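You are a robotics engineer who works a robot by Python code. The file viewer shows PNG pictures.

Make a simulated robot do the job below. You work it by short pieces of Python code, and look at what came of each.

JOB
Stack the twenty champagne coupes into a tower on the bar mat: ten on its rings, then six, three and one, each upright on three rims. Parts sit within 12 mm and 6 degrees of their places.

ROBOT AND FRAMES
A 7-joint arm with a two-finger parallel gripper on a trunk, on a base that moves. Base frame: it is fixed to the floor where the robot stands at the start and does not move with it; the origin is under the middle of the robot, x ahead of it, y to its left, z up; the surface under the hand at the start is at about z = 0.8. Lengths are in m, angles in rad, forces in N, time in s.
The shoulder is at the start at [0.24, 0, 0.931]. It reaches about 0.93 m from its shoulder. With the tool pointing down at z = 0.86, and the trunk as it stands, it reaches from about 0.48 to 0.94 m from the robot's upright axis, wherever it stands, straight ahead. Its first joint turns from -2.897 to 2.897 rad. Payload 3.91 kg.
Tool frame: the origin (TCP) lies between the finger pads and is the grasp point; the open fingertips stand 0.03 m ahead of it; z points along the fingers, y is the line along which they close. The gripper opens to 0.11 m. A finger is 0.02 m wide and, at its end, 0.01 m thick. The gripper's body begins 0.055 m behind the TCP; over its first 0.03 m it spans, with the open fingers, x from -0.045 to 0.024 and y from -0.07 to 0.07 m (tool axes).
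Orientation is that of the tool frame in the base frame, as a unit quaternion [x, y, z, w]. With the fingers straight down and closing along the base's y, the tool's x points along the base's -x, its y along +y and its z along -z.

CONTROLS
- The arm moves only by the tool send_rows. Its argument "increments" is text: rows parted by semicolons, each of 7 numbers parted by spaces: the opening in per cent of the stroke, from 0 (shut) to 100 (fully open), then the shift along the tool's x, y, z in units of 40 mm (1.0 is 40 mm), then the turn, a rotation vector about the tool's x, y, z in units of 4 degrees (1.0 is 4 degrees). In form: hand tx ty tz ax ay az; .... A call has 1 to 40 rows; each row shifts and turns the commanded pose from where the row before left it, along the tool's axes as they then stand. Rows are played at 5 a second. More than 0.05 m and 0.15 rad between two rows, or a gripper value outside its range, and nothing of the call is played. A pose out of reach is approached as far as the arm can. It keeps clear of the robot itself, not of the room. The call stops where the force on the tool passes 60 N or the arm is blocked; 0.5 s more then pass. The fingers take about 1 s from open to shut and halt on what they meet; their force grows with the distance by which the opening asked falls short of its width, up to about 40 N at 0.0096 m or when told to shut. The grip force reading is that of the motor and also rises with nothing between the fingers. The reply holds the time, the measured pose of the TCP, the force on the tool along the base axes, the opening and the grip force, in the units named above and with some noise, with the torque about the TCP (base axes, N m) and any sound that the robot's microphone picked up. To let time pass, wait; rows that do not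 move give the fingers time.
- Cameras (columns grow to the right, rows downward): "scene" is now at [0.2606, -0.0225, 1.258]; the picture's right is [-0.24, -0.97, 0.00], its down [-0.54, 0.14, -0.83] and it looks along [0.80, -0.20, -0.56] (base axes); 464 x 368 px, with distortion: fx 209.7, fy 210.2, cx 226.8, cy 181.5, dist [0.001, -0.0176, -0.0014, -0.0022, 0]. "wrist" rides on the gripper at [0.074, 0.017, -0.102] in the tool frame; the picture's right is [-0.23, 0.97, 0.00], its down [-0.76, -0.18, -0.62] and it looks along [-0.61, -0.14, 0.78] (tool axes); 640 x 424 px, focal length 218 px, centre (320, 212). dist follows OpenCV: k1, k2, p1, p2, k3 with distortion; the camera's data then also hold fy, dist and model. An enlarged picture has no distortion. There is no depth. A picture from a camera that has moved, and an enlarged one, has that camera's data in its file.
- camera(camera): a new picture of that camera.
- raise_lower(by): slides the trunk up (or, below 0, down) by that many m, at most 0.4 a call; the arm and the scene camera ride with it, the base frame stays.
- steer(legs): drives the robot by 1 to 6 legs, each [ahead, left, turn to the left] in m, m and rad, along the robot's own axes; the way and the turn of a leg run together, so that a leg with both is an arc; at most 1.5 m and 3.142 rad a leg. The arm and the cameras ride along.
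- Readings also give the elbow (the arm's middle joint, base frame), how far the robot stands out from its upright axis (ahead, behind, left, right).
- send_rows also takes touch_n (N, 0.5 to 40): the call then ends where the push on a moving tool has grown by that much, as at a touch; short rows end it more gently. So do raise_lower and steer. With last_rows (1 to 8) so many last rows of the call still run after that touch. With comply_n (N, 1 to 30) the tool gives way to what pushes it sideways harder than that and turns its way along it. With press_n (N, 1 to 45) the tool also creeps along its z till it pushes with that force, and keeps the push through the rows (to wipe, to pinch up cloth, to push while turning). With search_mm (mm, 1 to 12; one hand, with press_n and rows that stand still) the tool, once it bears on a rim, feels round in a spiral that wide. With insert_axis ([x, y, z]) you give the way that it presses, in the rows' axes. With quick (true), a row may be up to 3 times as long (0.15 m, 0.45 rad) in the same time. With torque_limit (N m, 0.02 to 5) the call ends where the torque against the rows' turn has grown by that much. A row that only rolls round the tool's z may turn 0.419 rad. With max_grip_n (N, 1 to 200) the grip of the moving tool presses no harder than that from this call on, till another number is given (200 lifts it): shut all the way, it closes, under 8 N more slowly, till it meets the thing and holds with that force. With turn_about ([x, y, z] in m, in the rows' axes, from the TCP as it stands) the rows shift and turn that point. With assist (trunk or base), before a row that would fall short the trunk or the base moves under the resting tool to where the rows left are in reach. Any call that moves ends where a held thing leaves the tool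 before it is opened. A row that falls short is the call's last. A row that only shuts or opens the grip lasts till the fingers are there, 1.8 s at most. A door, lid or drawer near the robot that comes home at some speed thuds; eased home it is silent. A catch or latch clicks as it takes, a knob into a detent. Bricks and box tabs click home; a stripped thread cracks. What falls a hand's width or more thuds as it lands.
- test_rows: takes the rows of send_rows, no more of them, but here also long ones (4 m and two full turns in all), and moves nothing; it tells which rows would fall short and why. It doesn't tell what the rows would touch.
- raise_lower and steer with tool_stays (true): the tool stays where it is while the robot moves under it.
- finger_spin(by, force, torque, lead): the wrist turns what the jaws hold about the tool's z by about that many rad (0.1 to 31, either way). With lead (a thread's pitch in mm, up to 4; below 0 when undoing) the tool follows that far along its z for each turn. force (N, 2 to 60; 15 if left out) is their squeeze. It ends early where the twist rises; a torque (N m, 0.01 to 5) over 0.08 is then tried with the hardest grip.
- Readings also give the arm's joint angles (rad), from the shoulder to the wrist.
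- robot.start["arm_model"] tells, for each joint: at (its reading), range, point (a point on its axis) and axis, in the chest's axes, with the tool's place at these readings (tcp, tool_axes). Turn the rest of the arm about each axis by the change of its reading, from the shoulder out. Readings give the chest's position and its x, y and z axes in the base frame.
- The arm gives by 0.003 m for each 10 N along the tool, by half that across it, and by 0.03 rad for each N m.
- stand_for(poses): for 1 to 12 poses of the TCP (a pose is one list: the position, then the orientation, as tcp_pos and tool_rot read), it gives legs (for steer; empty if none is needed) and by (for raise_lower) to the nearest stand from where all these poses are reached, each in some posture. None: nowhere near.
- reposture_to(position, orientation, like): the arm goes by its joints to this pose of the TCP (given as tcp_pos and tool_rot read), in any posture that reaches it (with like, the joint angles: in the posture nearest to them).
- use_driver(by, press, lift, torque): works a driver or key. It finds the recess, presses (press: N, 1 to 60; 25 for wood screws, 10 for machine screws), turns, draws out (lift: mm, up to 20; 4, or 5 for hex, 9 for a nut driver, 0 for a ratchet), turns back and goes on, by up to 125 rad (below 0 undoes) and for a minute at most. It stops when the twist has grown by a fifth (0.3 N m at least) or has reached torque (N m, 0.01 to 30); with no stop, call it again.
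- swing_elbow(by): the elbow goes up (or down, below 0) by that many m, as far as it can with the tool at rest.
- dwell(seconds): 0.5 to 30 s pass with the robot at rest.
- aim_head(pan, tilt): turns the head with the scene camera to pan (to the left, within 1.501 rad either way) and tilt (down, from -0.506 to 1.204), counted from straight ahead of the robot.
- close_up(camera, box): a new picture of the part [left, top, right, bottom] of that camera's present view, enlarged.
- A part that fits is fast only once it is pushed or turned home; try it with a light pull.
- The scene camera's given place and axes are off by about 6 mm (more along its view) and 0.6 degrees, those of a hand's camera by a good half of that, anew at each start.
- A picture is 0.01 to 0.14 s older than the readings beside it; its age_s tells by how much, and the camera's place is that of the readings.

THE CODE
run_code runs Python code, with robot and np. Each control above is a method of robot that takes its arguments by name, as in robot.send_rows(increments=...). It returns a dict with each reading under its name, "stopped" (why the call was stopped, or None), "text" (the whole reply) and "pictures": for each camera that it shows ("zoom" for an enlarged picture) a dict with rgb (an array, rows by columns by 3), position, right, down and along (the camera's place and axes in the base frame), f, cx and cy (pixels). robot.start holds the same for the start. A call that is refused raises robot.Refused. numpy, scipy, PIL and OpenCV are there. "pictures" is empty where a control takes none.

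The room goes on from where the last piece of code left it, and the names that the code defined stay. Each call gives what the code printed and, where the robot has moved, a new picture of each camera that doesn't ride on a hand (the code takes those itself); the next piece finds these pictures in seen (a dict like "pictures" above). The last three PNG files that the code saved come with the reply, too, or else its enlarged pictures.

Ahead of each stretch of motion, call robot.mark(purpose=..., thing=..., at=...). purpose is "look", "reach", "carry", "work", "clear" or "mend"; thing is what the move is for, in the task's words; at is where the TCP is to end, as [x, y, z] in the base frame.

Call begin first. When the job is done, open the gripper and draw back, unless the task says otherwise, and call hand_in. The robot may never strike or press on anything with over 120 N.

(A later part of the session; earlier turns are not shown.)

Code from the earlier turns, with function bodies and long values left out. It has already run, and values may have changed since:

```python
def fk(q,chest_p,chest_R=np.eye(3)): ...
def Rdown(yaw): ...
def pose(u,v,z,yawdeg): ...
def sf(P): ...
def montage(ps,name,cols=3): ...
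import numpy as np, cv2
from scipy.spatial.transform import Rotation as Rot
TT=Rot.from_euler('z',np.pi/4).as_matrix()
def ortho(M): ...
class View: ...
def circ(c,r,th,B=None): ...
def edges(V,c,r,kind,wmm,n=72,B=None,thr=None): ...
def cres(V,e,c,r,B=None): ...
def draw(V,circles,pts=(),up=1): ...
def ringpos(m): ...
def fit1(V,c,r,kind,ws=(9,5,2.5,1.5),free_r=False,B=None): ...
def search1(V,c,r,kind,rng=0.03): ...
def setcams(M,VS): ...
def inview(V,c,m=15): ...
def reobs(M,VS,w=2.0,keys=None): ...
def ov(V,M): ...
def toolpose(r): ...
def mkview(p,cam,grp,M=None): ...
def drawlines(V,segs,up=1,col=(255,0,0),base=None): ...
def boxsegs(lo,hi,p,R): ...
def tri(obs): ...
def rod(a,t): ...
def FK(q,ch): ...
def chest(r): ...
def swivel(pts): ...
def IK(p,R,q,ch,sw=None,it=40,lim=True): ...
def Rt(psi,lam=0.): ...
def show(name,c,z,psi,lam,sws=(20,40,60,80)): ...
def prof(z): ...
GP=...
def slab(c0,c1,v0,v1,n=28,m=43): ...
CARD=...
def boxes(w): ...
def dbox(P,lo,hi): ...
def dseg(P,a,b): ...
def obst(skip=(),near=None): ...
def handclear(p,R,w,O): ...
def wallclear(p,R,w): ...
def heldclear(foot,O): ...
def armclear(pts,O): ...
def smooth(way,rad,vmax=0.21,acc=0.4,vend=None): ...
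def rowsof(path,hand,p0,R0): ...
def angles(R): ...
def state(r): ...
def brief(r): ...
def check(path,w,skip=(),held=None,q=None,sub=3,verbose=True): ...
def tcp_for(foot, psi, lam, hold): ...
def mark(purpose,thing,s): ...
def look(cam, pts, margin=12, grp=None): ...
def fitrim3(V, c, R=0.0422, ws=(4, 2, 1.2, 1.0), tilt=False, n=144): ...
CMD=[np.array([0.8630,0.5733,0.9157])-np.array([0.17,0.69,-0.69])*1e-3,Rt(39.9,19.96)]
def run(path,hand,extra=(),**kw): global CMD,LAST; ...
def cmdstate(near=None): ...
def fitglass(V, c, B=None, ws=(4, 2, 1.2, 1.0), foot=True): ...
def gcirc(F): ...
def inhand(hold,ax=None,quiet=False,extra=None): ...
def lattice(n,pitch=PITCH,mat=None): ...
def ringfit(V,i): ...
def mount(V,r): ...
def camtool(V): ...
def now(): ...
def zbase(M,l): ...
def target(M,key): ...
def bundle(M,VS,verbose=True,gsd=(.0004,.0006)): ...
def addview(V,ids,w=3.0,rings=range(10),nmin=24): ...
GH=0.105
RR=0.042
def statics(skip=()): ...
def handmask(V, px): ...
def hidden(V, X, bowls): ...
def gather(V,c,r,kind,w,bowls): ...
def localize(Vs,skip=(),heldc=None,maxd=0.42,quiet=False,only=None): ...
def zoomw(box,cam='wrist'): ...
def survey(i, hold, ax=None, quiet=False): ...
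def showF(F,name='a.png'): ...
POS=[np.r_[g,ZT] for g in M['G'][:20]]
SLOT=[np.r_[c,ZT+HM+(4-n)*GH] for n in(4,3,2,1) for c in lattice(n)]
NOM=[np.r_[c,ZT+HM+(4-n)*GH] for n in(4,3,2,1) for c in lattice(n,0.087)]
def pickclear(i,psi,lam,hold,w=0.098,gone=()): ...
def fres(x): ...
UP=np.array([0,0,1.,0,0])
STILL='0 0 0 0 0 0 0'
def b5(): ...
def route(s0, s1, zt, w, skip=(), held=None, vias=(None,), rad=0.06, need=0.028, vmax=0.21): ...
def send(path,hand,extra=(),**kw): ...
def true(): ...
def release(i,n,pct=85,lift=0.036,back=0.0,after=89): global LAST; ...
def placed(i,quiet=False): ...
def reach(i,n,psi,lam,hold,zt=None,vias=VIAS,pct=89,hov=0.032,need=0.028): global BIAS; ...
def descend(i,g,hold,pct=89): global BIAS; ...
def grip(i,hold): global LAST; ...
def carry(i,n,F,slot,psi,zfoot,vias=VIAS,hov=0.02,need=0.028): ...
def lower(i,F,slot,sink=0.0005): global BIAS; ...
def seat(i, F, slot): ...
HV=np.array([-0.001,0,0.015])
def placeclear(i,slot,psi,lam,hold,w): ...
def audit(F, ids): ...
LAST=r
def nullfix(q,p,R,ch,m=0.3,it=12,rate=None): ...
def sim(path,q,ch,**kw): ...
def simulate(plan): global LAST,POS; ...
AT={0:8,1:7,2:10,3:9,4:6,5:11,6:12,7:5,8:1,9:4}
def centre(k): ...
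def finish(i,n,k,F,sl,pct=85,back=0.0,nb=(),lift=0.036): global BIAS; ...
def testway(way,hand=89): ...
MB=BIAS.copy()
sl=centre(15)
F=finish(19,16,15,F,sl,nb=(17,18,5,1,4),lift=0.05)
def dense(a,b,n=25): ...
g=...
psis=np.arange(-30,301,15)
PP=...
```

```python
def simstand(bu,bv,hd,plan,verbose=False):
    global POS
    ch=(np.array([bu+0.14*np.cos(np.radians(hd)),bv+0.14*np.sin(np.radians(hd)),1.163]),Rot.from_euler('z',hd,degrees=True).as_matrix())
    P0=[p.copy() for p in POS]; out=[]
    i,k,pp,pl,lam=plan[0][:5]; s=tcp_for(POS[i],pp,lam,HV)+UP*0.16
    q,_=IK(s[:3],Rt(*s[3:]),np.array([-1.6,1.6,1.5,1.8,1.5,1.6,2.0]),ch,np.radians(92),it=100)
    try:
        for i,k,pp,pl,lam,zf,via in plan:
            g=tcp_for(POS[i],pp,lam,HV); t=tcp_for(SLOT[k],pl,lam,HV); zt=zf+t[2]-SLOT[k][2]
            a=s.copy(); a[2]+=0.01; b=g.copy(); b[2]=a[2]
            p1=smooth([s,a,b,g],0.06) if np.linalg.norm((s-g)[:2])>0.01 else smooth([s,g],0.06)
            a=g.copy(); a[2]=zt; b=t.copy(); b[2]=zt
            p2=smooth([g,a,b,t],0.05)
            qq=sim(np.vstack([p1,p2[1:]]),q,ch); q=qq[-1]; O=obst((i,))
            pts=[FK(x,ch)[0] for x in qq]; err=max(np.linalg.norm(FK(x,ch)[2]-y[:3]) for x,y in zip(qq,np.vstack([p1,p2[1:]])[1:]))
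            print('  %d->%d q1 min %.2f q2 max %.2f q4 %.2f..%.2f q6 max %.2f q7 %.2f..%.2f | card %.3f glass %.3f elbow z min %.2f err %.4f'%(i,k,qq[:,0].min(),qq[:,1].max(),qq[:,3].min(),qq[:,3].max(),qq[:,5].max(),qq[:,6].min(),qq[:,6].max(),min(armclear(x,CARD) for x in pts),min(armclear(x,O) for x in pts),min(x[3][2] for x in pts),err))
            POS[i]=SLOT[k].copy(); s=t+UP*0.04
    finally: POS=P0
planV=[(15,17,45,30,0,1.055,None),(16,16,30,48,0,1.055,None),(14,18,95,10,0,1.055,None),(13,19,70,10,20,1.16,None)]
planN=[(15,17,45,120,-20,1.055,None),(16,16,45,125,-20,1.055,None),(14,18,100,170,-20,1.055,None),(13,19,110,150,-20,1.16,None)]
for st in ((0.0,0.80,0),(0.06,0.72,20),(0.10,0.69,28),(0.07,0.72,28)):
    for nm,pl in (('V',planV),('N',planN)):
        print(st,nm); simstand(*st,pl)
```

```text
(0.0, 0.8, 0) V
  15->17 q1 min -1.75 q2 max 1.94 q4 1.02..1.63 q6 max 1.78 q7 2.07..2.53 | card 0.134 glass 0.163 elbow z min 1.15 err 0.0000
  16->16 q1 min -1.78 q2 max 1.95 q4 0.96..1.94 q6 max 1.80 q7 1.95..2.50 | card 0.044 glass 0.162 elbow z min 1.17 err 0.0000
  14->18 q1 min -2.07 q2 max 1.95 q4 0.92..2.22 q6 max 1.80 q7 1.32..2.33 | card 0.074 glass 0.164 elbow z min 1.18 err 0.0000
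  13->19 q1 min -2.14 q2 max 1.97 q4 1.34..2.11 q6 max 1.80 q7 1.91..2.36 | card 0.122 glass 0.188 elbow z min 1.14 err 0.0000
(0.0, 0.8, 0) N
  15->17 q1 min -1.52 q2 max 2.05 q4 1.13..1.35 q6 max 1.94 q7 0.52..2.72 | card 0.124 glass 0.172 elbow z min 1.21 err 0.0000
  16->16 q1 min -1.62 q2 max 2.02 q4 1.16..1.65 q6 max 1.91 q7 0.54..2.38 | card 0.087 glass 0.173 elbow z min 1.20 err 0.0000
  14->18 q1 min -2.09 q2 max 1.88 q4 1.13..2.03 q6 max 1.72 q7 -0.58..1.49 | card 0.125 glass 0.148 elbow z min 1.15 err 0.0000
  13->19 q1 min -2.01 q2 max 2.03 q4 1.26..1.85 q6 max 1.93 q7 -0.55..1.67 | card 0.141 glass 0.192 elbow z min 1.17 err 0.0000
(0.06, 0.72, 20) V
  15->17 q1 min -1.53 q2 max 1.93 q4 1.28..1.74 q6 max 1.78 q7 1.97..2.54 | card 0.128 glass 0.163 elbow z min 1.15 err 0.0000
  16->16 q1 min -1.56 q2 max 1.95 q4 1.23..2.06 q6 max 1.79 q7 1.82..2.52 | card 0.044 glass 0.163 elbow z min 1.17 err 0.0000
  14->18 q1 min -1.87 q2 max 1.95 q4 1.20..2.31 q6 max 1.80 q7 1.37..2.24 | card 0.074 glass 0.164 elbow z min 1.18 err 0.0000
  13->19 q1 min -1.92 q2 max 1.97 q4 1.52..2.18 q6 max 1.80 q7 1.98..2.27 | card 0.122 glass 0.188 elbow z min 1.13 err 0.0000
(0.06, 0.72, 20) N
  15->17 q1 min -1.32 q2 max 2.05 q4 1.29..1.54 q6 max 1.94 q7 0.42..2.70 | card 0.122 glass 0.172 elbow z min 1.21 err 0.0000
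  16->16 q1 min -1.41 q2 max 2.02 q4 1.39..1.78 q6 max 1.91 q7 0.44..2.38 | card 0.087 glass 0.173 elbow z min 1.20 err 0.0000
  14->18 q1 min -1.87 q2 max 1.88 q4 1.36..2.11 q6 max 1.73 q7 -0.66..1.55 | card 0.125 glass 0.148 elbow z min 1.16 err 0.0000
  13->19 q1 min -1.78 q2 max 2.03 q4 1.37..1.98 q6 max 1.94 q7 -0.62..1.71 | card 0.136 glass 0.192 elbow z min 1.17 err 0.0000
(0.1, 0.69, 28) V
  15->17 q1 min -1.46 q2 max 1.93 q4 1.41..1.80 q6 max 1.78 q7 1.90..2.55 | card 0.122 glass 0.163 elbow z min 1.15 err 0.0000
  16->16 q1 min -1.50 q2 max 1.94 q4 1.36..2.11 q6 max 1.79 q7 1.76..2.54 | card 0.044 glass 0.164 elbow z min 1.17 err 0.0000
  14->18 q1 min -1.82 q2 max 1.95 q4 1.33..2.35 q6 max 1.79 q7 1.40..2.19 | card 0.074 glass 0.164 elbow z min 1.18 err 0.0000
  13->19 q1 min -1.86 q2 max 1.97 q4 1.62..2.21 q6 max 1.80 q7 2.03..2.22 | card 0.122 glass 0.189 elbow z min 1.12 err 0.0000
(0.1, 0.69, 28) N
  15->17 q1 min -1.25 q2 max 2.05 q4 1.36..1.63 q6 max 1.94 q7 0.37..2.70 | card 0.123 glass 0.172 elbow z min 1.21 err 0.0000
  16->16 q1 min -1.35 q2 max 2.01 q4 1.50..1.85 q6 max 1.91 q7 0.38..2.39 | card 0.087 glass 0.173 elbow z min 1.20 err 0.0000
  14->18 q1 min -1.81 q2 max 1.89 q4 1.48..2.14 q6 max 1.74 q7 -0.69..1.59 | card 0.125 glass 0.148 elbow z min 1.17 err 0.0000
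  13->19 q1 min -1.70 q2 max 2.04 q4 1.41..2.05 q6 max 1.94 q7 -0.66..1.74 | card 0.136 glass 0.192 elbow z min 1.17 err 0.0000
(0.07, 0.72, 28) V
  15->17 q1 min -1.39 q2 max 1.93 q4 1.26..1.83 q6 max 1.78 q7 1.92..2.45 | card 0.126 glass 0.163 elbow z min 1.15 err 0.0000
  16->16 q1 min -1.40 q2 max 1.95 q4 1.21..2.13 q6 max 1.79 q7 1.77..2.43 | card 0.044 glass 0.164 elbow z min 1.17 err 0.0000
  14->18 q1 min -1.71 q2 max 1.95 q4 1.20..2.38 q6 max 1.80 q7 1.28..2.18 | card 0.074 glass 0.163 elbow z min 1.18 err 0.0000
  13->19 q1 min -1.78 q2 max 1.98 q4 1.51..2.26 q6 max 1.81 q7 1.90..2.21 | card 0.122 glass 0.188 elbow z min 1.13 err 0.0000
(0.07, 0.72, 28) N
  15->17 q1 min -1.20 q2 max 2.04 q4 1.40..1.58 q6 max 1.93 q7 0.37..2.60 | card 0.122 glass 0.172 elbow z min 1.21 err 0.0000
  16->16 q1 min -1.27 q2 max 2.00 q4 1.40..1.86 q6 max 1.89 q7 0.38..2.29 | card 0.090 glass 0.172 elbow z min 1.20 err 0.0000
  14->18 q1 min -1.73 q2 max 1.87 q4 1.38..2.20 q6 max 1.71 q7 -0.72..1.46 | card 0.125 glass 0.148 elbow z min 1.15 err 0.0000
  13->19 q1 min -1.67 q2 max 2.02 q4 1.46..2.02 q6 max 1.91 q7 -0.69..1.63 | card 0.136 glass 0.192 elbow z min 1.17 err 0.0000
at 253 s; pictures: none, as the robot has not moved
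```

```python
def headpose(): 
    V=View(robot.camera(camera='scene')['pictures']['scene'],'s','x'); return V.o0,V.R0
ch0=chest(LAST); hd0=np.arctan2(ch0[1][1,0],ch0[1][0,0]); c0=np.array([0.1225,0.7985])
c1=np.array([0.06,0.73]); th=np.radians(24)
def R2d(a): return np.array([[np.cos(a),-np.sin(a)],[np.sin(a),np.cos(a)]])
pre=np.r_[c0+R2d(-th)@(POS[15][:2]-c1),1.10,45-24,0]; print(pre)
s0=true(); path=smooth([s0,np.r_[s0[:2]+[0.002,0.02],1.10,s0[3:]],pre],0.03)
res,arm,_=check(path,0.098); assert res[:,1].min()>0.02 and res[:,2].min()>0.03
g=tcp_for(POS[15],45,0,HV); mark('reach','champagne coupe 17',g)
send(path,89)
h0=headpose(); ch0=chest(LAST)
A=np.array([[np.sin(th),-(1-np.cos(th))],[1-np.cos(th),np.sin(th)]])/th
a,l=np.linalg.solve(A,R2d(-hd0)@(c1-c0)); print(a,l)
r=robot.steer(legs=[[float(a),float(l),float(th)]]); LAST=r; brief(r); print(r['text'])
h1=headpose(); dR=h1[1]@h0[1].T; print(np.degrees(Rot.from_matrix(dR).as_rotvec()))
CMD=[h1[0]+dR@(CMD[0]-h0[0]),dR@CMD[1]]; print(CMD[0],angles(CMD[1]),now()[0],angles(now()[1]))
```

```text
[ 0.7905  1.0589  1.1    21.      0.    ]
rows 9 hand-glass 0.0374@0.3 hand-card 0.1221@0.3 wall 0.1452@9.0 held-glass 1.0000@0.3 held-card 1.0000@0.3 | arm-card 0.127 arm-glass 0.210 sw end 87 err 0.0000 q [-1.45  1.79  1.39  1.73  1.32  1.71  2.45]
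t 255.2 tcp [0.7874 1.0572 1.1005] psi,lam,roll [20.87 -0.06 -0.25] w 0.0978 grip 0.1 F [0.5, 0.6, -0.1] | q [-1.45  1.76  1.37  1.74  1.34  1.73  2.45] elbow [0.441 1.141 1.241] sw 89 chest z 1.165 arm-card 0.144  {"joints allow a turn about the tool's z of": [0.524, -2.269]}
   measured - commanded (mm, deg) [-0.72 -2.87 -1.9  -0.13 -0.06]
-0.07568308198859504 -0.054748570226149505
t 257.0 tcp [0.5668 1.2363 1.0997] psi,lam,roll [44.31  0.   -0.34] w 0.0978 grip 0.1 F [0.4, 0.6, -0.1] | q [-1.45  1.76  1.37  1.74  1.34  1.73  2.45] elbow [0.213 1.174 1.24 ] sw 89 chest z 1.166 arm-card 0.233  
t: 257.0
tcp_pos: [1.275, 0.4734, 1.0997]
tool_rot: [0.006, 1.0, -0.003, 0.0]
force: [0.4, 0.6, -0.1]
moment: [0.02, 0.06, 0.02]
width: 0.0978
grip_force: 0.1
joint angles: [-1.449, 1.759, 1.374, 1.74, 1.344, 1.726, 2.447]
elbow: [0.9804, 0.6795, 1.2405]
trunk travel left (down, up): [-0.681, 0.002]
robot x, y, heading: [0.5584, 0.4711, -0.384]
stands out: [0.712, 0.34, 0.411, 0.34]
chest position: [0.6892, 0.4219, 1.1663]
chest axes: [[0.9294, -0.3691, -0.0007], [0.3691, 0.9294, 0.0], [0.0006, -0.0002, 1.0]]
head pan, tilt: [0.0, 1.098]
[-0.0103  0.0418 23.5957]
[0.5647 1.2373 1.1019] (np.float64(44.59567307698197), np.float64(-0.040378471478105936), np.float64(0.01388306182984078)) [0.5675 1.2366 1.0986] (np.float64(44.46715290885436), np.float64(-0.08015965042599509), np.float64(-0.3324170643966015))
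at 257 s; pictures: scene
```

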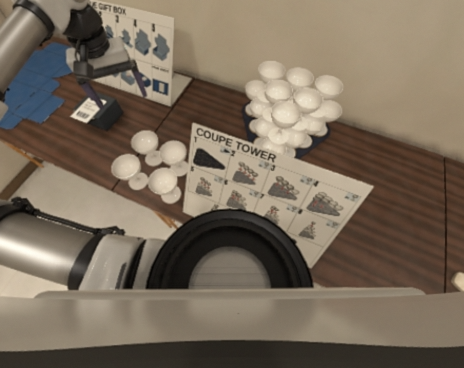

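```python
Vw,Vwf=look('wrist',np.vstack([GP+POS[i] for i in (13,14,15,16)]))
Vs,Vsf=look('scene',np.vstack([GP+POS[i] for i in (13,14,15,16)]))
Vt,_=look('scene',np.vstack([GP+POS[AT[k]] for k in range(16)]))
for V,ids in((Vw,(13,14,15,16)),(Vs,(13,14,15,16)),(Vt,[AT[k] for k in range(10,16)])):
    out=[]
    for i in ids:
        c=POS[i]+[0,0,GH]
        if inview(V,c):
            f=fit1(V,c,RR,'edge',ws=(5,2.5,1.5))
            if f: out.append((i,np.round((f[0]-c)[:2]*1e3,1).tolist(),int(f[2])))
    print(V.cam,out)
montage([draw(V,[(POS[i]+[0,0,GH],RR) for i in ids]) for V,ids in((Vw,(13,14,15,16)),(Vs,(13,14,15,16)),(Vt,[AT[k] for k in range(10,16)]))],'a.png',3)
```

```text
w [(13, [-0.3, 1.2], 44), (15, [-0.4, 1.3], 67), (16, [-0.2, 1.4], 72)]
s [(13, [-0.4, 0.8], 70), (14, [-0.5, 0.8], 70), (15, [-0.4, 0.8], 70), (16, [-0.5, 0.9], 70)]
s [(2, [-0.4, 0.2], 72), (3, [-0.9, 0.4], 72), (0, [-1.0, 0.4], 72), (17, [-0.6, 0.7], 70), (18, [-0.7, 0.4], 70), (19, [-0.7, 0.7], 67)]
at 257 s; pictures: a.png
```

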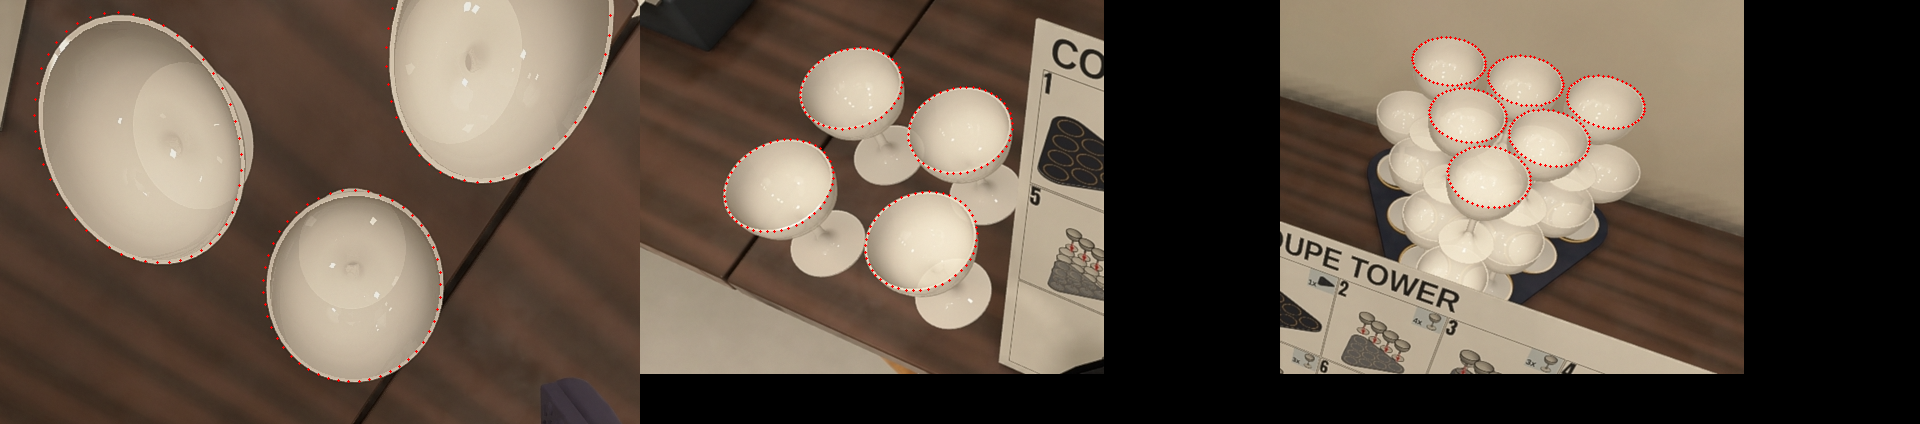

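```python
MB=np.array([2.8,-1.3,-2.8])*1e-3; BIAS=MB.copy()
g=tcp_for(POS[15],45,0,HV); path=smooth([true(),g+UP*0.032],0.03,vend=0.25)
res,arm,_=check(path,0.098); assert res[:,1].min()>0.01
print(robot.test_rows(increments=';'.join(rowsof(path-b5(),89,*CMD)))['text'])
send(path,89,extra=['89 0 0 0 0 0 0'])
F=descend(15,g,HV)
F=grip(15,HV); BIAS=MB.copy()
for k in (16,17,18): print(k,centre(k),np.round((centre(k)-NOM[k])[:2]*1e3,1))
sl=centre(17); s0=true(); t=tcp_for(sl,35,0,F['hold']); dz=t[2]-sl[2]
path,res,arm=route(s0,t+UP*0.018,1.056+dz,0.084,skip=(15,),held=F['hold'],vias=[(0.70,1.13)],rad=0.07)
print(np.round(res[2::3,4]*1e3),np.round(res[2::3,5]*1e3))
```

```text
rows 7 hand-glass 0.0184@7.0 hand-card 0.1199@5.3 wall 0.3559@0.3 held-glass 1.0000@0.3 held-card 1.0000@0.3 | arm-card 0.150 arm-glass 0.193 sw end 88 err 0.0000 q [-1.47  1.59  1.61  1.81  1.56  1.53  2.42]
every row is in reach
t 258.8 tcp [0.5615 1.2358 0.9515] psi,lam,roll [44.89 -0.11 -0.34] w 0.0978 grip 0.0 F [-0.5, -0.8, -0.1] | q [-1.47  1.58  1.6   1.82  1.56  1.54  2.42] elbow [0.204 1.182 1.168] sw 89 chest z 1.166 arm-card 0.149  {"joints allow a turn about the tool's z of": [0.524, -5.411]}
   measured - commanded (mm, deg) [ 0.69 -4.33 -3.3  -0.11 -0.11]
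   camera offset mm/mrad [ 0.23 -1.68  0.67  0.01 -0.08 -0.12] sd [0.19 0.17 0.22] features [('foot', 16), ('rim', 13), ('rim', 16)]
   coupe: rim in tool mm [-3.19  1.61 46.91] tilt [-0.02  0.05] rim [0.5643 1.2398 0.905 ] foot [0.5643 1.2397 0.8   ] (135, 86) | hand - commanded [ 2.25 -3.46 -2.91]
   coupe - estimate mm [ 0.    0.2  -0.02]
rows 4 hand-glass 0.0065@3.0 hand-card 0.1188@4.0 wall 0.3598@3.0 held-glass 1.0000@0.3 held-card 1.0000@0.3 | arm-card 0.139 arm-glass 0.163 sw end 88 err 0.0000 q [-1.46  1.54  1.65  1.8   1.62  1.5   2.43]
t 260.0 tcp [0.5624 1.2395 0.9205] psi,lam,roll [44.89 -0.11 -0.34] w 0.0978 grip 0.2 F [0.1, -0.1, -0.3] | q [-1.47  1.54  1.65  1.8   1.61  1.5   2.43] elbow [0.206 1.178 1.152] sw 88 chest z 1.166 arm-card 0.139  {"joints allow a turn about the tool's z of": [0.524, -5.585]}
   measured - commanded (mm, deg) [ 1.41 -2.25 -2.39 -0.11 -0.11]
   coupe: rim in tool mm [-1.07  0.89 15.49] tilt [0.01 0.08] rim [0.5645 1.2398 0.9048] foot [0.5645 1.2396 0.7998] (140, 88) | hand - commanded [ 3.4  -3.29 -2.64]
   grip: width 0.0806 force 11.3 [-0.13, 0.06, 0.21] None
   coupe: rim in tool mm [-1.85 -0.03 15.51] tilt [0.17 0.01] rim [0.565  1.2394 0.9048] foot [0.5647 1.2394 0.7998] (128, 90) | hand - commanded [ 2.69 -3.52 -2.64]
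16 [0.8749 0.8931 1.017 ] [0.4 0.5]
17 [0.8756 0.8028 1.017 ] [ 0.  -2.7]
18 [0.7969 0.8471 1.017 ] [-2.7 -1. ]
rows 23 hand-glass 0.0228@0.3 hand-card 0.1202@0.3 wall 0.0568@23.0 held-glass 0.0180@23.0 held-card 0.0800@0.3 | arm-card 0.135 arm-glass 0.172 sw end 82 err 0.0000 q [-0.21  1.91  1.49  1.25  1.28  1.75  1.86]
   via (0.7, 1.13)
[20. 26. 35. 28. 52. 80. 80. 80. 80. 80. 80. 80. 80. 80. 62. 40. 39. 39. 39. 37. 33. 24. 18.] [80. 80. 80. 80. 80. 80. 80. 80. 80. 80. 80. 80. 80. 80. 80. 80. 80. 80. 80. 80. 80. 80. 80.]
at 262 s; pictures: scene, 648_zoom.png, 649_zoom.png, 650_zoom.png
```

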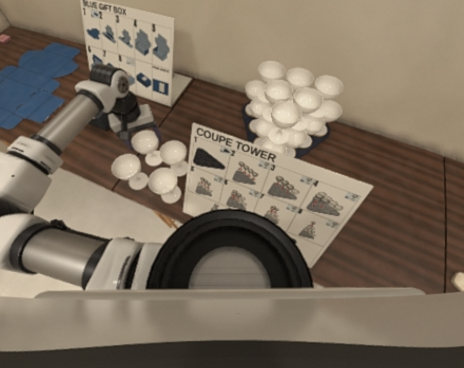

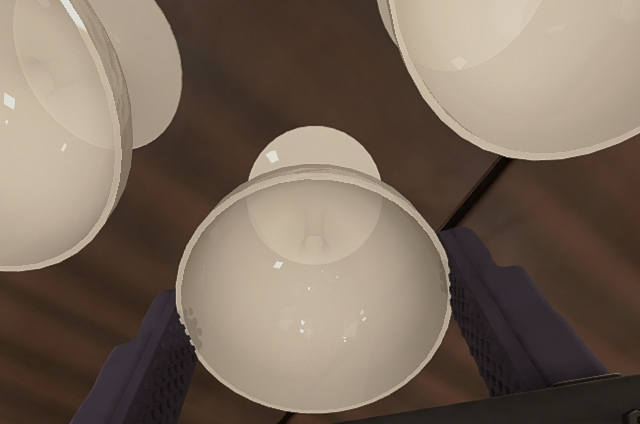

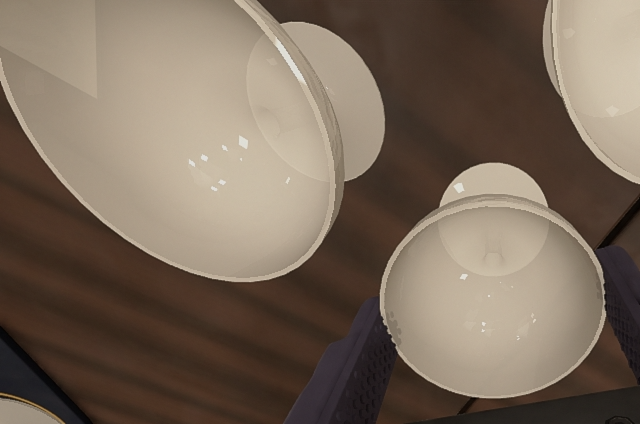

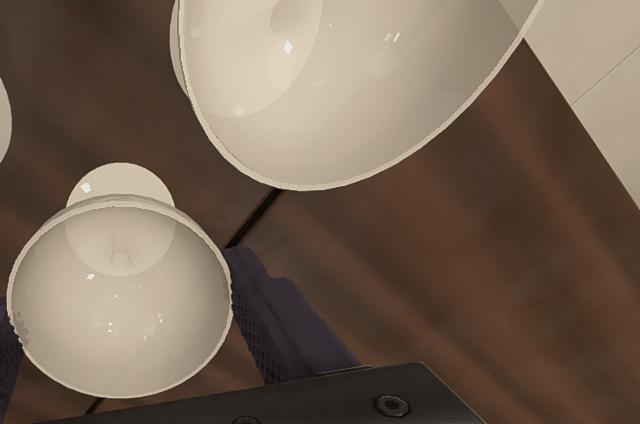

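```python
MB=np.array([2.8,-2.5,-2.8])*1e-3; BIAS=MB.copy()
F=carry(15,17,F,sl,35,1.056,vias=[(0.70,1.13)],hov=0.018,rad=0.07); showF(F,'a.png')
```

```text
rows 23 hand-glass 0.0223@0.3 hand-card 0.1191@0.3 wall 0.0568@23.0 held-glass 0.0180@23.0 held-card 0.0800@0.3 | arm-card 0.135 arm-glass 0.172 sw end 82 err 0.0000 q [-0.21  1.91  1.49  1.25  1.28  1.75  1.86]
   via (0.7, 1.13)
   margin at speed 0.0180
t 266.9 tcp [0.87   0.8014 1.1598] psi,lam,roll [34.67 -0.09 -0.24] w 0.0805 grip 11.7 F [-0.1, 0.8, -0.8] | q [-0.22  1.94  1.52  1.26  1.22  1.72  1.87] elbow [0.571 0.995 1.299] sw 79 chest z 1.166 arm-card 0.144  {'mean force': [-0.15, 0.15, -1.72], "joints allow a turn about the tool's z of": [1.047, -4.887]}
   measured - commanded (mm, deg) [-1.21 -2.87  1.49 -0.33 -0.09]
   camera offset mm/mrad [ 0.85 -0.1  -0.57 -0.39  0.62  1.03] sd [0.19 0.19 0.14] features [('rim', 0), ('rim', 2), ('rim', 5), ('rim', 9), ('rim', 11), ('rim', 12), ('rim', 17), ('rim', 18), ('rim', 19)]
   coupe: rim in tool mm [-2.01 -0.03 15.84] tilt [-0.09 -0.28] rim [0.8738 0.8035 1.1434] foot [0.8739 0.804  1.0384] (123, 39) | hand - commanded [ 0.94 -1.88  1.  ]
at 267 s; pictures: scene, a.png
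```

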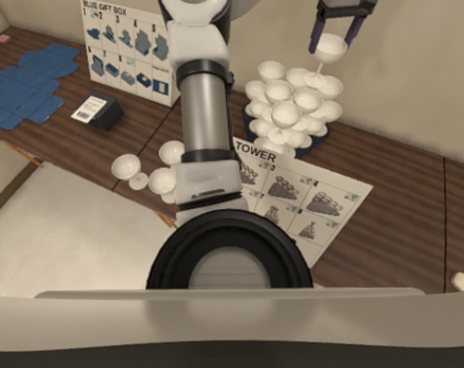

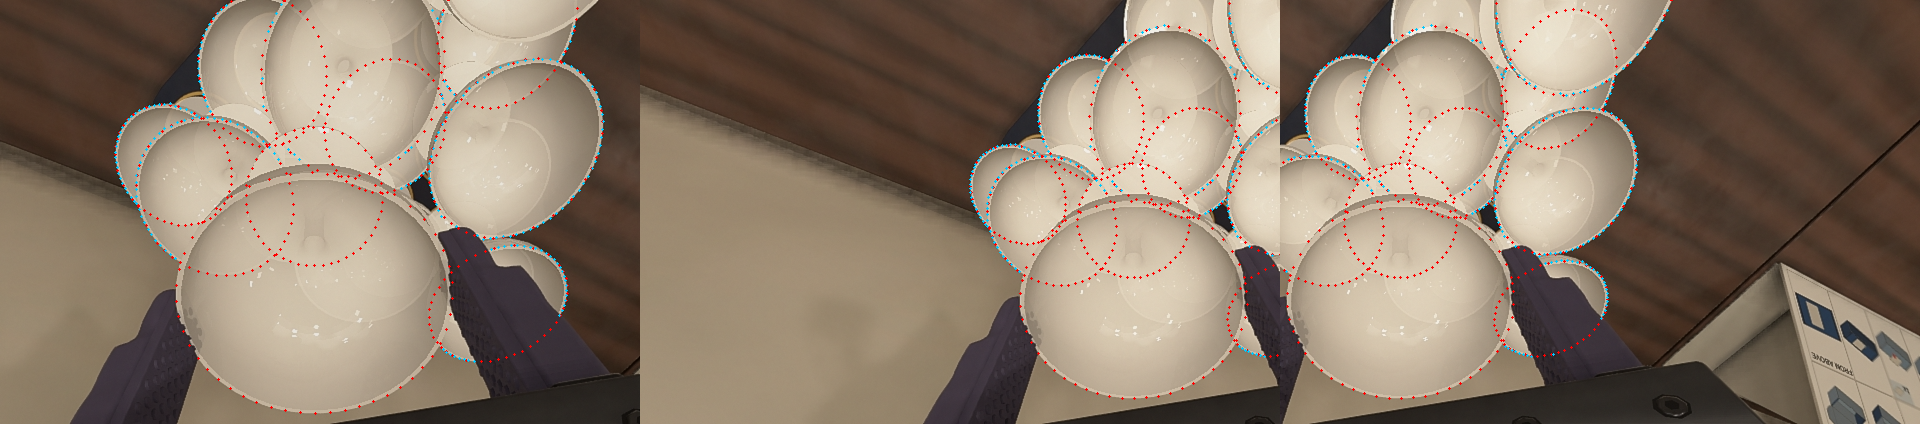

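```python
def prelower(i,F,slot,gap=0.005):
    global BIAS,MB
    BIAS=F['tcp']-CMD[0]; d=slot+[0,0,gap]-F['foot']; assert np.linalg.norm(d[:2])<0.006
    s0=true(); path=smooth([s0,s0+np.r_[d[:2],d[2]*0.4,0,0],s0+np.r_[d,0,0]],0.006,vmax=0.04,vend=0.06)
    check(path,0.084,skip=(i,),held=F['hold']); send(path,0,extra=[STILL])
    F=survey(i,F['hold'],F['ax']); MB=F['tcp']-CMD[0]; return F
F=prelower(15,F,sl)
F=finish(15,17,17,F,sl,nb=(3,0,18),lift=0.04); showF(F,'b.png')
```

```text
rows 4 hand-glass 0.0959@4.0 hand-card 0.2529@4.0 wall 0.0571@3.0 held-glass 0.0051@4.0 held-card 0.0800@0.3 | arm-card 0.131 arm-glass 0.234 sw end 82 err 0.0000 q [-0.22  1.89  1.5   1.27  1.29  1.73  1.85]
t 268.1 tcp [0.8718 0.8015 1.1431] psi,lam,roll [34.67 -0.09 -0.24] w 0.0805 grip 10.8 F [0.0, 0.1, -0.9] | q [-0.23  1.92  1.54  1.28  1.24  1.69  1.86] elbow [0.57  1.001 1.294] sw 79 chest z 1.166 arm-card 0.139  {"joints allow a turn about the tool's z of": [1.047, -4.887]}
   measured - commanded (mm, deg) [-1.07 -1.6   1.21 -0.33 -0.09]
   camera offset mm/mrad [ 1.16  0.13 -0.81  0.    0.58 -0.22] sd [0.18 0.18 0.14] features [('rim', 0), ('rim', 2), ('rim', 5), ('rim', 9), ('rim', 11), ('rim', 12), ('rim', 17), ('rim', 18), ('rim', 19)]
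   coupe: rim in tool mm [-2.01 -0.02 15.84] tilt [-0.11 -0.22] rim [0.8756 0.8026 1.1261] foot [0.8758 0.803  1.0211] (123, 38) | hand - commanded [ 1.14 -1.56  0.06]
rows 3 hand-glass 0.0905@3.0 hand-card 0.2493@3.0 wall 0.0569@0.3 held-glass -0.0015@3.0 held-card 0.0800@0.3 | arm-card 0.129 arm-glass 0.230 sw end 82 err 0.0000 q [-0.22  1.88  1.5   1.28  1.29  1.72  1.85]
t 269.3 tcp [0.8708 0.7999 1.1386] psi,lam,roll [34.67 -0.08 -0.35] w 0.0805 grip 11.2 F [-0.1, -0.4, -0.1] | q [-0.23  1.92  1.54  1.3   1.24  1.68  1.86] elbow [0.572 0.999 1.289] sw 79 chest z 1.166 arm-card 0.137  {'mean force': [-0.15, 0.1, -0.62], "joints allow a turn about the tool's z of": [1.047, -4.887]}
   measured - commanded (mm, deg) [-1.78 -3.    1.18 -0.33 -0.08]
   camera offset mm/mrad [-0.14 -0.25  0.17 -0.9   0.84 -0.15] sd [0.18 0.18 0.14] features [('rim', 0), ('rim', 2), ('rim', 7), ('rim', 9), ('rim', 11), ('rim', 12), ('rim', 17), ('rim', 18), ('rim', 19)]
   coupe: rim in tool mm [-2.   -0.03 15.84] tilt [-0.14 -0.27] rim [0.8749 0.8015 1.1218] foot [0.8751 0.802  1.0168] (121, 38) | hand - commanded [ 0.64 -2.37  0.32]
   set down: off its slot mm [-0.46 -0.82] foot z 1.0168 mean force [-0.15, 0.1, -0.62]
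   finger clearance when opened 0.0907
rows 4 hand-glass 0.0923@0.3 hand-card 0.2501@0.3 wall 0.0549@0.3 held-glass 1.0000@0.3 held-card 1.0000@0.3 | arm-card 0.131 arm-glass 0.233 sw end 82 err 0.0000 q [-0.2   1.93  1.48  1.21  1.26  1.78  1.87]
t 271.2 tcp [0.8713 0.7992 1.1786] psi,lam,roll [34.67 -0.08 -0.35] w 0.0937 grip 0.0 F [-0.6, -0.5, 0.0] | q [-0.21  1.96  1.51  1.23  1.21  1.75  1.88] elbow [0.57  0.988 1.307] sw 79 chest z 1.166 arm-card 0.148  {"joints allow a turn about the tool's z of": [1.047, -4.887]}
   measured - commanded (mm, deg) [-1.29 -3.78  1.18 -0.33 -0.08]
   camera offset mm/mrad [ 0.31  0.45 -0.04 -0.22  0.58  0.73] sd [0.21 0.2  0.15] features [('rim', 0), ('rim', 2), ('rim', 5), ('rim', 6), ('rim', 7), ('rim', 9), ('rim', 12), ('rim', 17), ('rim', 18), ('rim', 19)]
   coupe: rim in tool mm [-2.97  0.43 55.99] tilt [-0.38  0.15] rim [0.8745 0.802  1.1216] foot [0.8752 0.8017 1.0166] (121, 34) | hand - commanded [-0.32 -2.77  0.24]
   moved on release mm [-0.23 -0.17 -0.38] tilt 0.41
   neighbours mm 0:[-0.1 -0. ](96) 18:[ 0.1 -0.2](48)
at 271 s; pictures: scene, b.png
```

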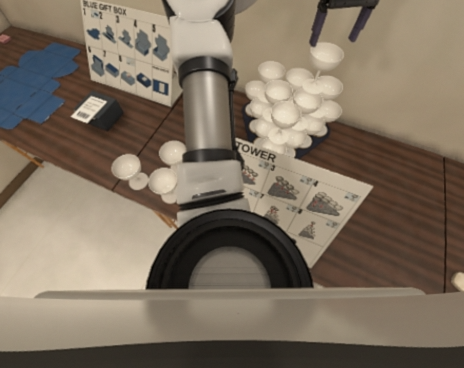

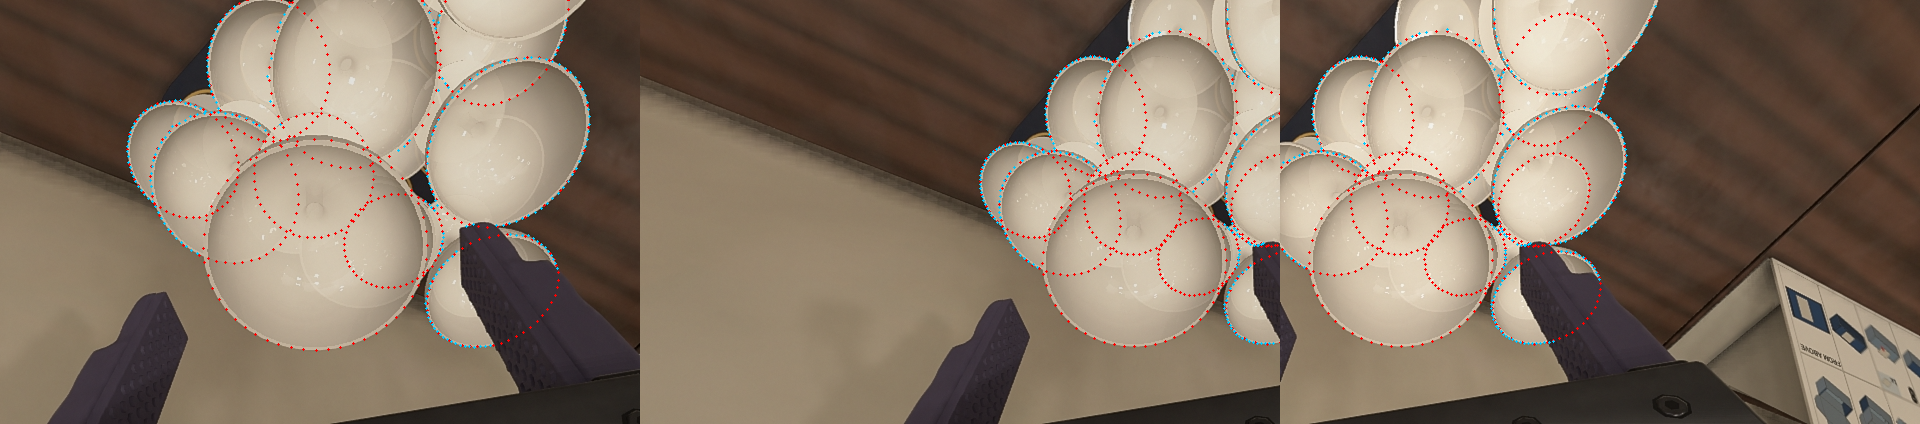

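```python
p,R=now(); CMD=[F['tcp'].copy(),R.copy()]; MB=np.zeros(3); BIAS=MB.copy(); print(angles(R))
print([(ps,np.round(np.array(pickclear(16,ps,0,HV))*1e3)) for ps in (20,25,30,35,40,45)])
g=reach(16,18,32,0,HV,zt=1.19,vias=[(0.68,1.12)],need=0.015)
F=descend(16,g,HV)
F=grip(16,HV); BIAS=MB.copy(); showF(F)
```

```text
(np.float64(34.724030856250835), np.float64(0.0004560281135337042), np.float64(-0.3164004066809621))
[(20, array([ 44.,  17., 374.])), (25, array([ 42.,  17., 371.])), (30, array([ 41.,  18., 367.])), (35, array([ 41.,  16., 365.])), (40, array([ 38.,  16., 362.])), (45, array([ 34.,  15., 361.]))]
rows 21 hand-glass 0.0184@21.0 hand-card 0.0183@18.7 wall 0.0553@0.3 held-glass 1.0000@0.3 held-card 1.0000@0.3 | arm-card 0.065 arm-glass 0.190 sw end 84 err 0.0000 q [-1.47  1.65  1.64  2.1   1.54  1.47  2.36]
   via (0.68, 1.12)
   margin at speed 0.0184
t 275.8 tcp [0.5605 1.1341 0.9533] psi,lam,roll [32.03 -0.03  0.23] w 0.0977 grip 0.1 F [0.1, 1.0, 0.5] | q [-1.48  1.63  1.62  2.11  1.55  1.5   2.36] elbow [0.201 1.18  1.183] sw 86 chest z 1.164 arm-card 0.065  {"joints allow a turn about the tool's z of": [0.524, -5.411]}
   measured - commanded (mm, deg) [-1.74  0.04  1.3   0.03 -0.03]
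   camera offset mm/mrad [ 1.11 -1.11  0.11 -0.2  -0.33  0.42] sd [0.2  0.27 0.22] features [('foot', 4), ('foot', 13), ('rim', 13)]
   coupe: rim in tool mm [-0.55  0.34 47.85] tilt [0.02 0.06] rim [0.5633 1.1348 0.9045] foot [0.5632 1.1347 0.7995] (139, 85) | hand - commanded [0.83 0.03 0.37]
   coupe - estimate mm [ 0.16  0.15 -0.47]
rows 4 hand-glass 0.0069@2.0 hand-card 0.0173@2.7 wall 0.3658@0.3 held-glass 1.0000@0.3 held-card 1.0000@0.3 | arm-card 0.044 arm-glass 0.163 sw end 86 err 0.0000 q [-1.46  1.59  1.69  2.09  1.62  1.46  2.36]
t 276.9 tcp [0.5585 1.1338 0.9198] psi,lam,roll [32.03 -0.03  0.23] w 0.0977 grip 0.1 F [0.5, 0.1, -0.5] | q [-1.47  1.59  1.69  2.1   1.62  1.46  2.36] elbow [0.205 1.178 1.168] sw 85 chest z 1.164 arm-card 0.044  {"joints allow a turn about the tool's z of": [0.524, -5.411]}
   measured - commanded (mm, deg) [-3.58 -0.3   0.65  0.03 -0.03]
   coupe: rim in tool mm [-0.93 -0.41 14.54] tilt [-0.04  0.05] rim [0.5632 1.1343 0.9055] foot [0.5633 1.1342 0.8005] (143, 90) | hand - commanded [ 0.14 -0.07  0.9 ]
   grip: width 0.0832 force 10.9 [0.12, 0.18, 0.07] None
   coupe: rim in tool mm [-0.78  0.   14.53] tilt [-0.05  0.07] rim [0.5632 1.1346 0.9055] foot [0.5632 1.1345 0.8005] (141, 87) | hand - commanded [ 0.41 -0.04  0.88]
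at 279 s; pictures: scene, a.png
```

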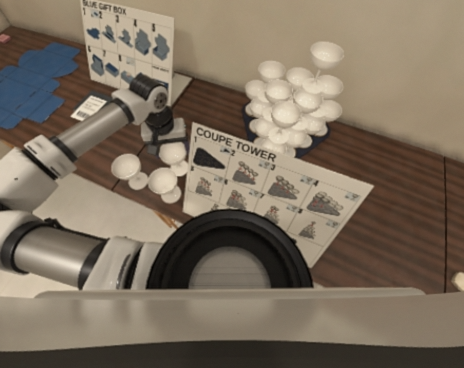

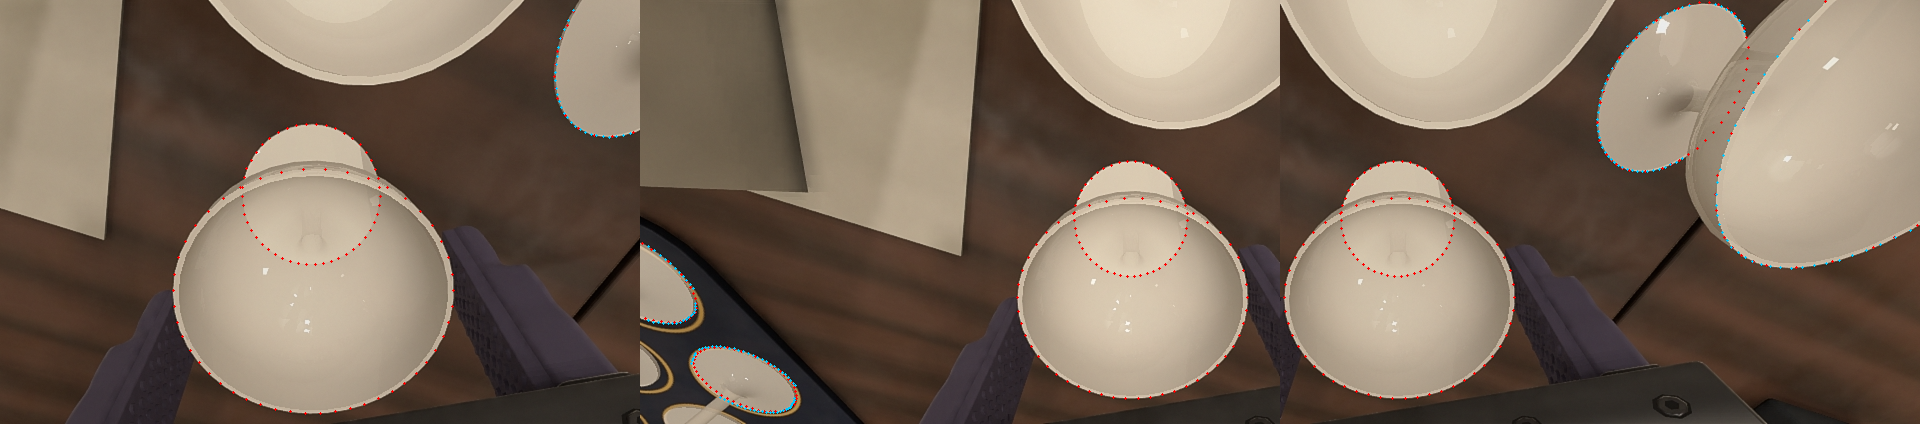

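```python
sl=centre(16); print(np.linalg.norm((sl-POS[15])[:2]))
F=carry(16,18,F,sl,55,1.056,vias=[(0.72,1.11)],hov=0.02,rad=0.06,need=0.015); showF(F,'a.png')
```

```text
0.0910968068938401
rows 20 hand-glass 0.0225@20.0 hand-card 0.0173@0.7 wall 0.0532@20.0 held-glass 0.0106@20.0 held-card 0.0446@5.0 | arm-card 0.049 arm-glass 0.173 sw end 82 err 0.0000 q [-0.35  1.91  1.49  1.22  1.28  1.75  1.68]
   via (0.72, 1.11)
   margin at speed 0.0083
t 283.0 tcp [0.8735 0.8924 1.1568] psi,lam,roll [54.87  0.01  0.11] w 0.0834 grip 11.2 F [-0.6, 0.1, -1.1] | q [-0.36  1.97  1.58  1.23  1.19  1.7   1.7 ] elbow [0.541 1.03  1.306] sw 76 chest z 1.165 arm-card 0.155  {'mean force': [-0.06, 0.57, -1.29], "joints allow a turn about the tool's z of": [1.222, -4.712]}
   measured - commanded (mm, deg) [-0.95 -0.01  0.27 -0.13  0.01]
   camera offset mm/mrad [ 0.33 -0.34 -0.09 -0.44 -0.01  0.2 ] sd [0.19 0.18 0.18] features [('rim', 3), ('rim', 5), ('rim', 6), ('rim', 15), ('rim', 17), ('rim', 18)]
   coupe: rim in tool mm [-0.89  0.04 14.76] tilt [-0.68 -0.22] rim [0.876  0.8947 1.1413] foot [0.8773 0.8951 1.0363] (142, 39) | hand - commanded [ 1.12  1.5  -0.47]
at 283 s; pictures: scene, a.png
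```

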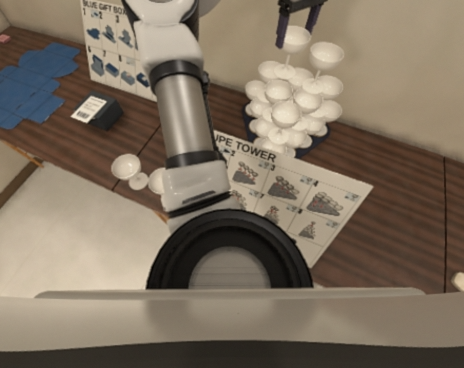

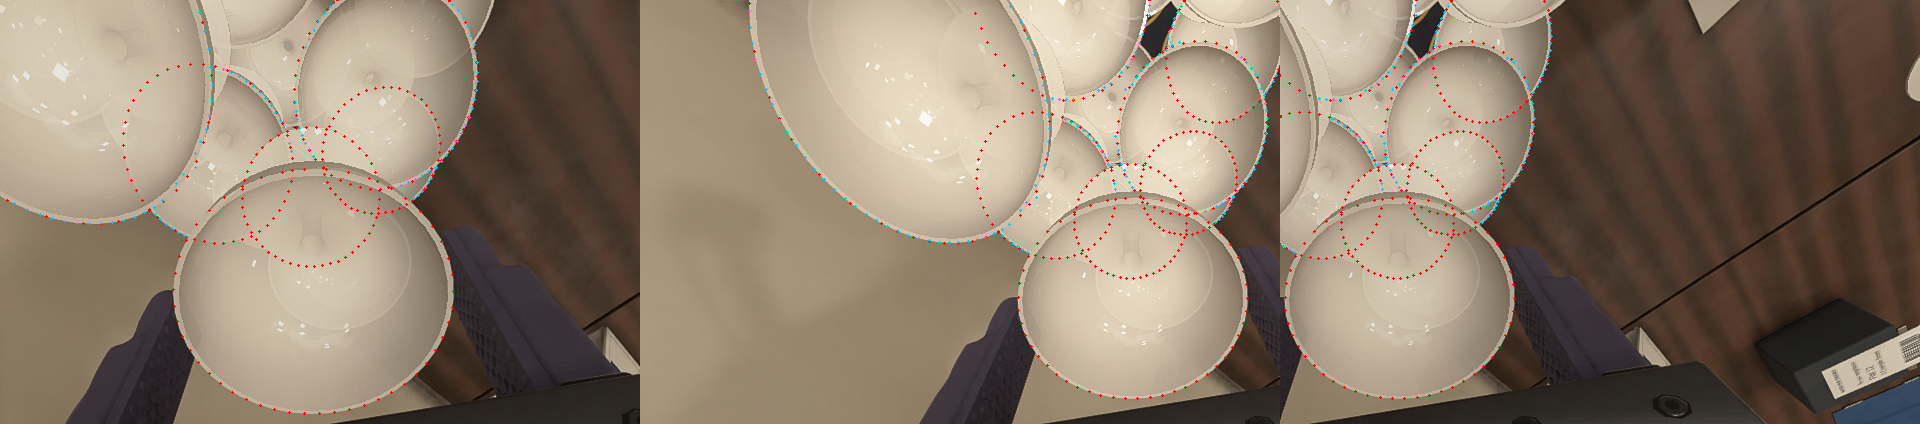

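```python
MB=np.array([0.7,0.6,0.0])*1e-3
F=finish(16,18,16,F,sl,nb=(15,2,3,17),lift=0.04); showF(F,'b.png')
```

```text
rows 6 hand-glass 0.0209@4.0 hand-card 0.2557@6.0 wall 0.0527@0.3 held-glass -0.0016@6.0 held-card 0.0800@0.3 | arm-card 0.136 arm-glass 0.163 sw end 82 err 0.0000 q [-0.37  1.88  1.5   1.27  1.29  1.72  1.66]
t 284.8 tcp [0.8706 0.8901 1.138 ] psi,lam,roll [54.87  0.01  0.11] w 0.0834 grip 11.3 F [-0.5, 0.4, -1.0] | q [-0.37  1.95  1.59  1.28  1.2   1.66  1.68] elbow [0.543 1.039 1.298] sw 76 chest z 1.165 arm-card 0.151  {'mean force': [0.41, -0.22, -0.79], "joints allow a turn about the tool's z of": [1.222, -4.712]}
   measured - commanded (mm, deg) [-1.68 -0.81  1.16 -0.13  0.01]
   camera offset mm/mrad [ 0.49 -0.66 -0.58 -0.39  0.09  0.19] sd [0.18 0.17 0.17] features [('rim', 3), ('rim', 5), ('rim', 15), ('rim', 17), ('rim', 18)]
   coupe: rim in tool mm [-0.89  0.01 14.74] tilt [-0.58 -0.32] rim [0.8734 0.8925 1.1224] foot [0.8744 0.893  1.0174] (138, 28) | hand - commanded [0.62 0.83 0.29]
   set down: off its slot mm [-0.45 -0.05] foot z 1.0174 mean force [0.41, -0.22, -0.79]
   finger clearance when opened 0.0206
rows 4 hand-glass 0.0206@0.7 hand-card 0.2520@0.3 wall 0.0509@0.3 held-glass 1.0000@0.3 held-card 1.0000@0.3 | arm-card 0.138 arm-glass 0.168 sw end 82 err 0.0000 q [-0.34  1.94  1.48  1.2   1.26  1.78  1.69]
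t 286.7 tcp [0.8704 0.8899 1.177 ] psi,lam,roll [55.1   0.01  0.11] w 0.0932 grip 0.0 F [-0.5, -0.1, -0.5] | q [-0.35  1.99  1.56  1.21  1.18  1.73  1.7 ] elbow [0.544 1.026 1.313] sw 76 chest z 1.165 arm-card 0.161  {"joints allow a turn about the tool's z of": [1.222, -4.712]}
   measured - commanded (mm, deg) [-1.89 -1.02  0.16  0.1   0.01]
   camera offset mm/mrad [-1.32 -0.53 -0.73 -0.33  0.64  0.07] sd [0.2  0.19 0.2 ] features [('rim', 3), ('rim', 5), ('rim', 15), ('rim', 17), ('rim', 18)]
   coupe: rim in tool mm [-2.62 -0.36 54.68] tilt [-0.4   0.03] rim [0.8742 0.8931 1.1218] foot [0.875  0.8931 1.0168] (133, 35) | hand - commanded [ 0.24  0.24 -0.3 ]
   moved on release mm [ 0.17  0.04 -0.19] tilt 0.40
   neighbours mm 15:[-0.1 -0.2](74) 3:[ 0.2 -0.2](45) 17:[-0.   0.2](105)
at 287 s; pictures: scene, b.png
```

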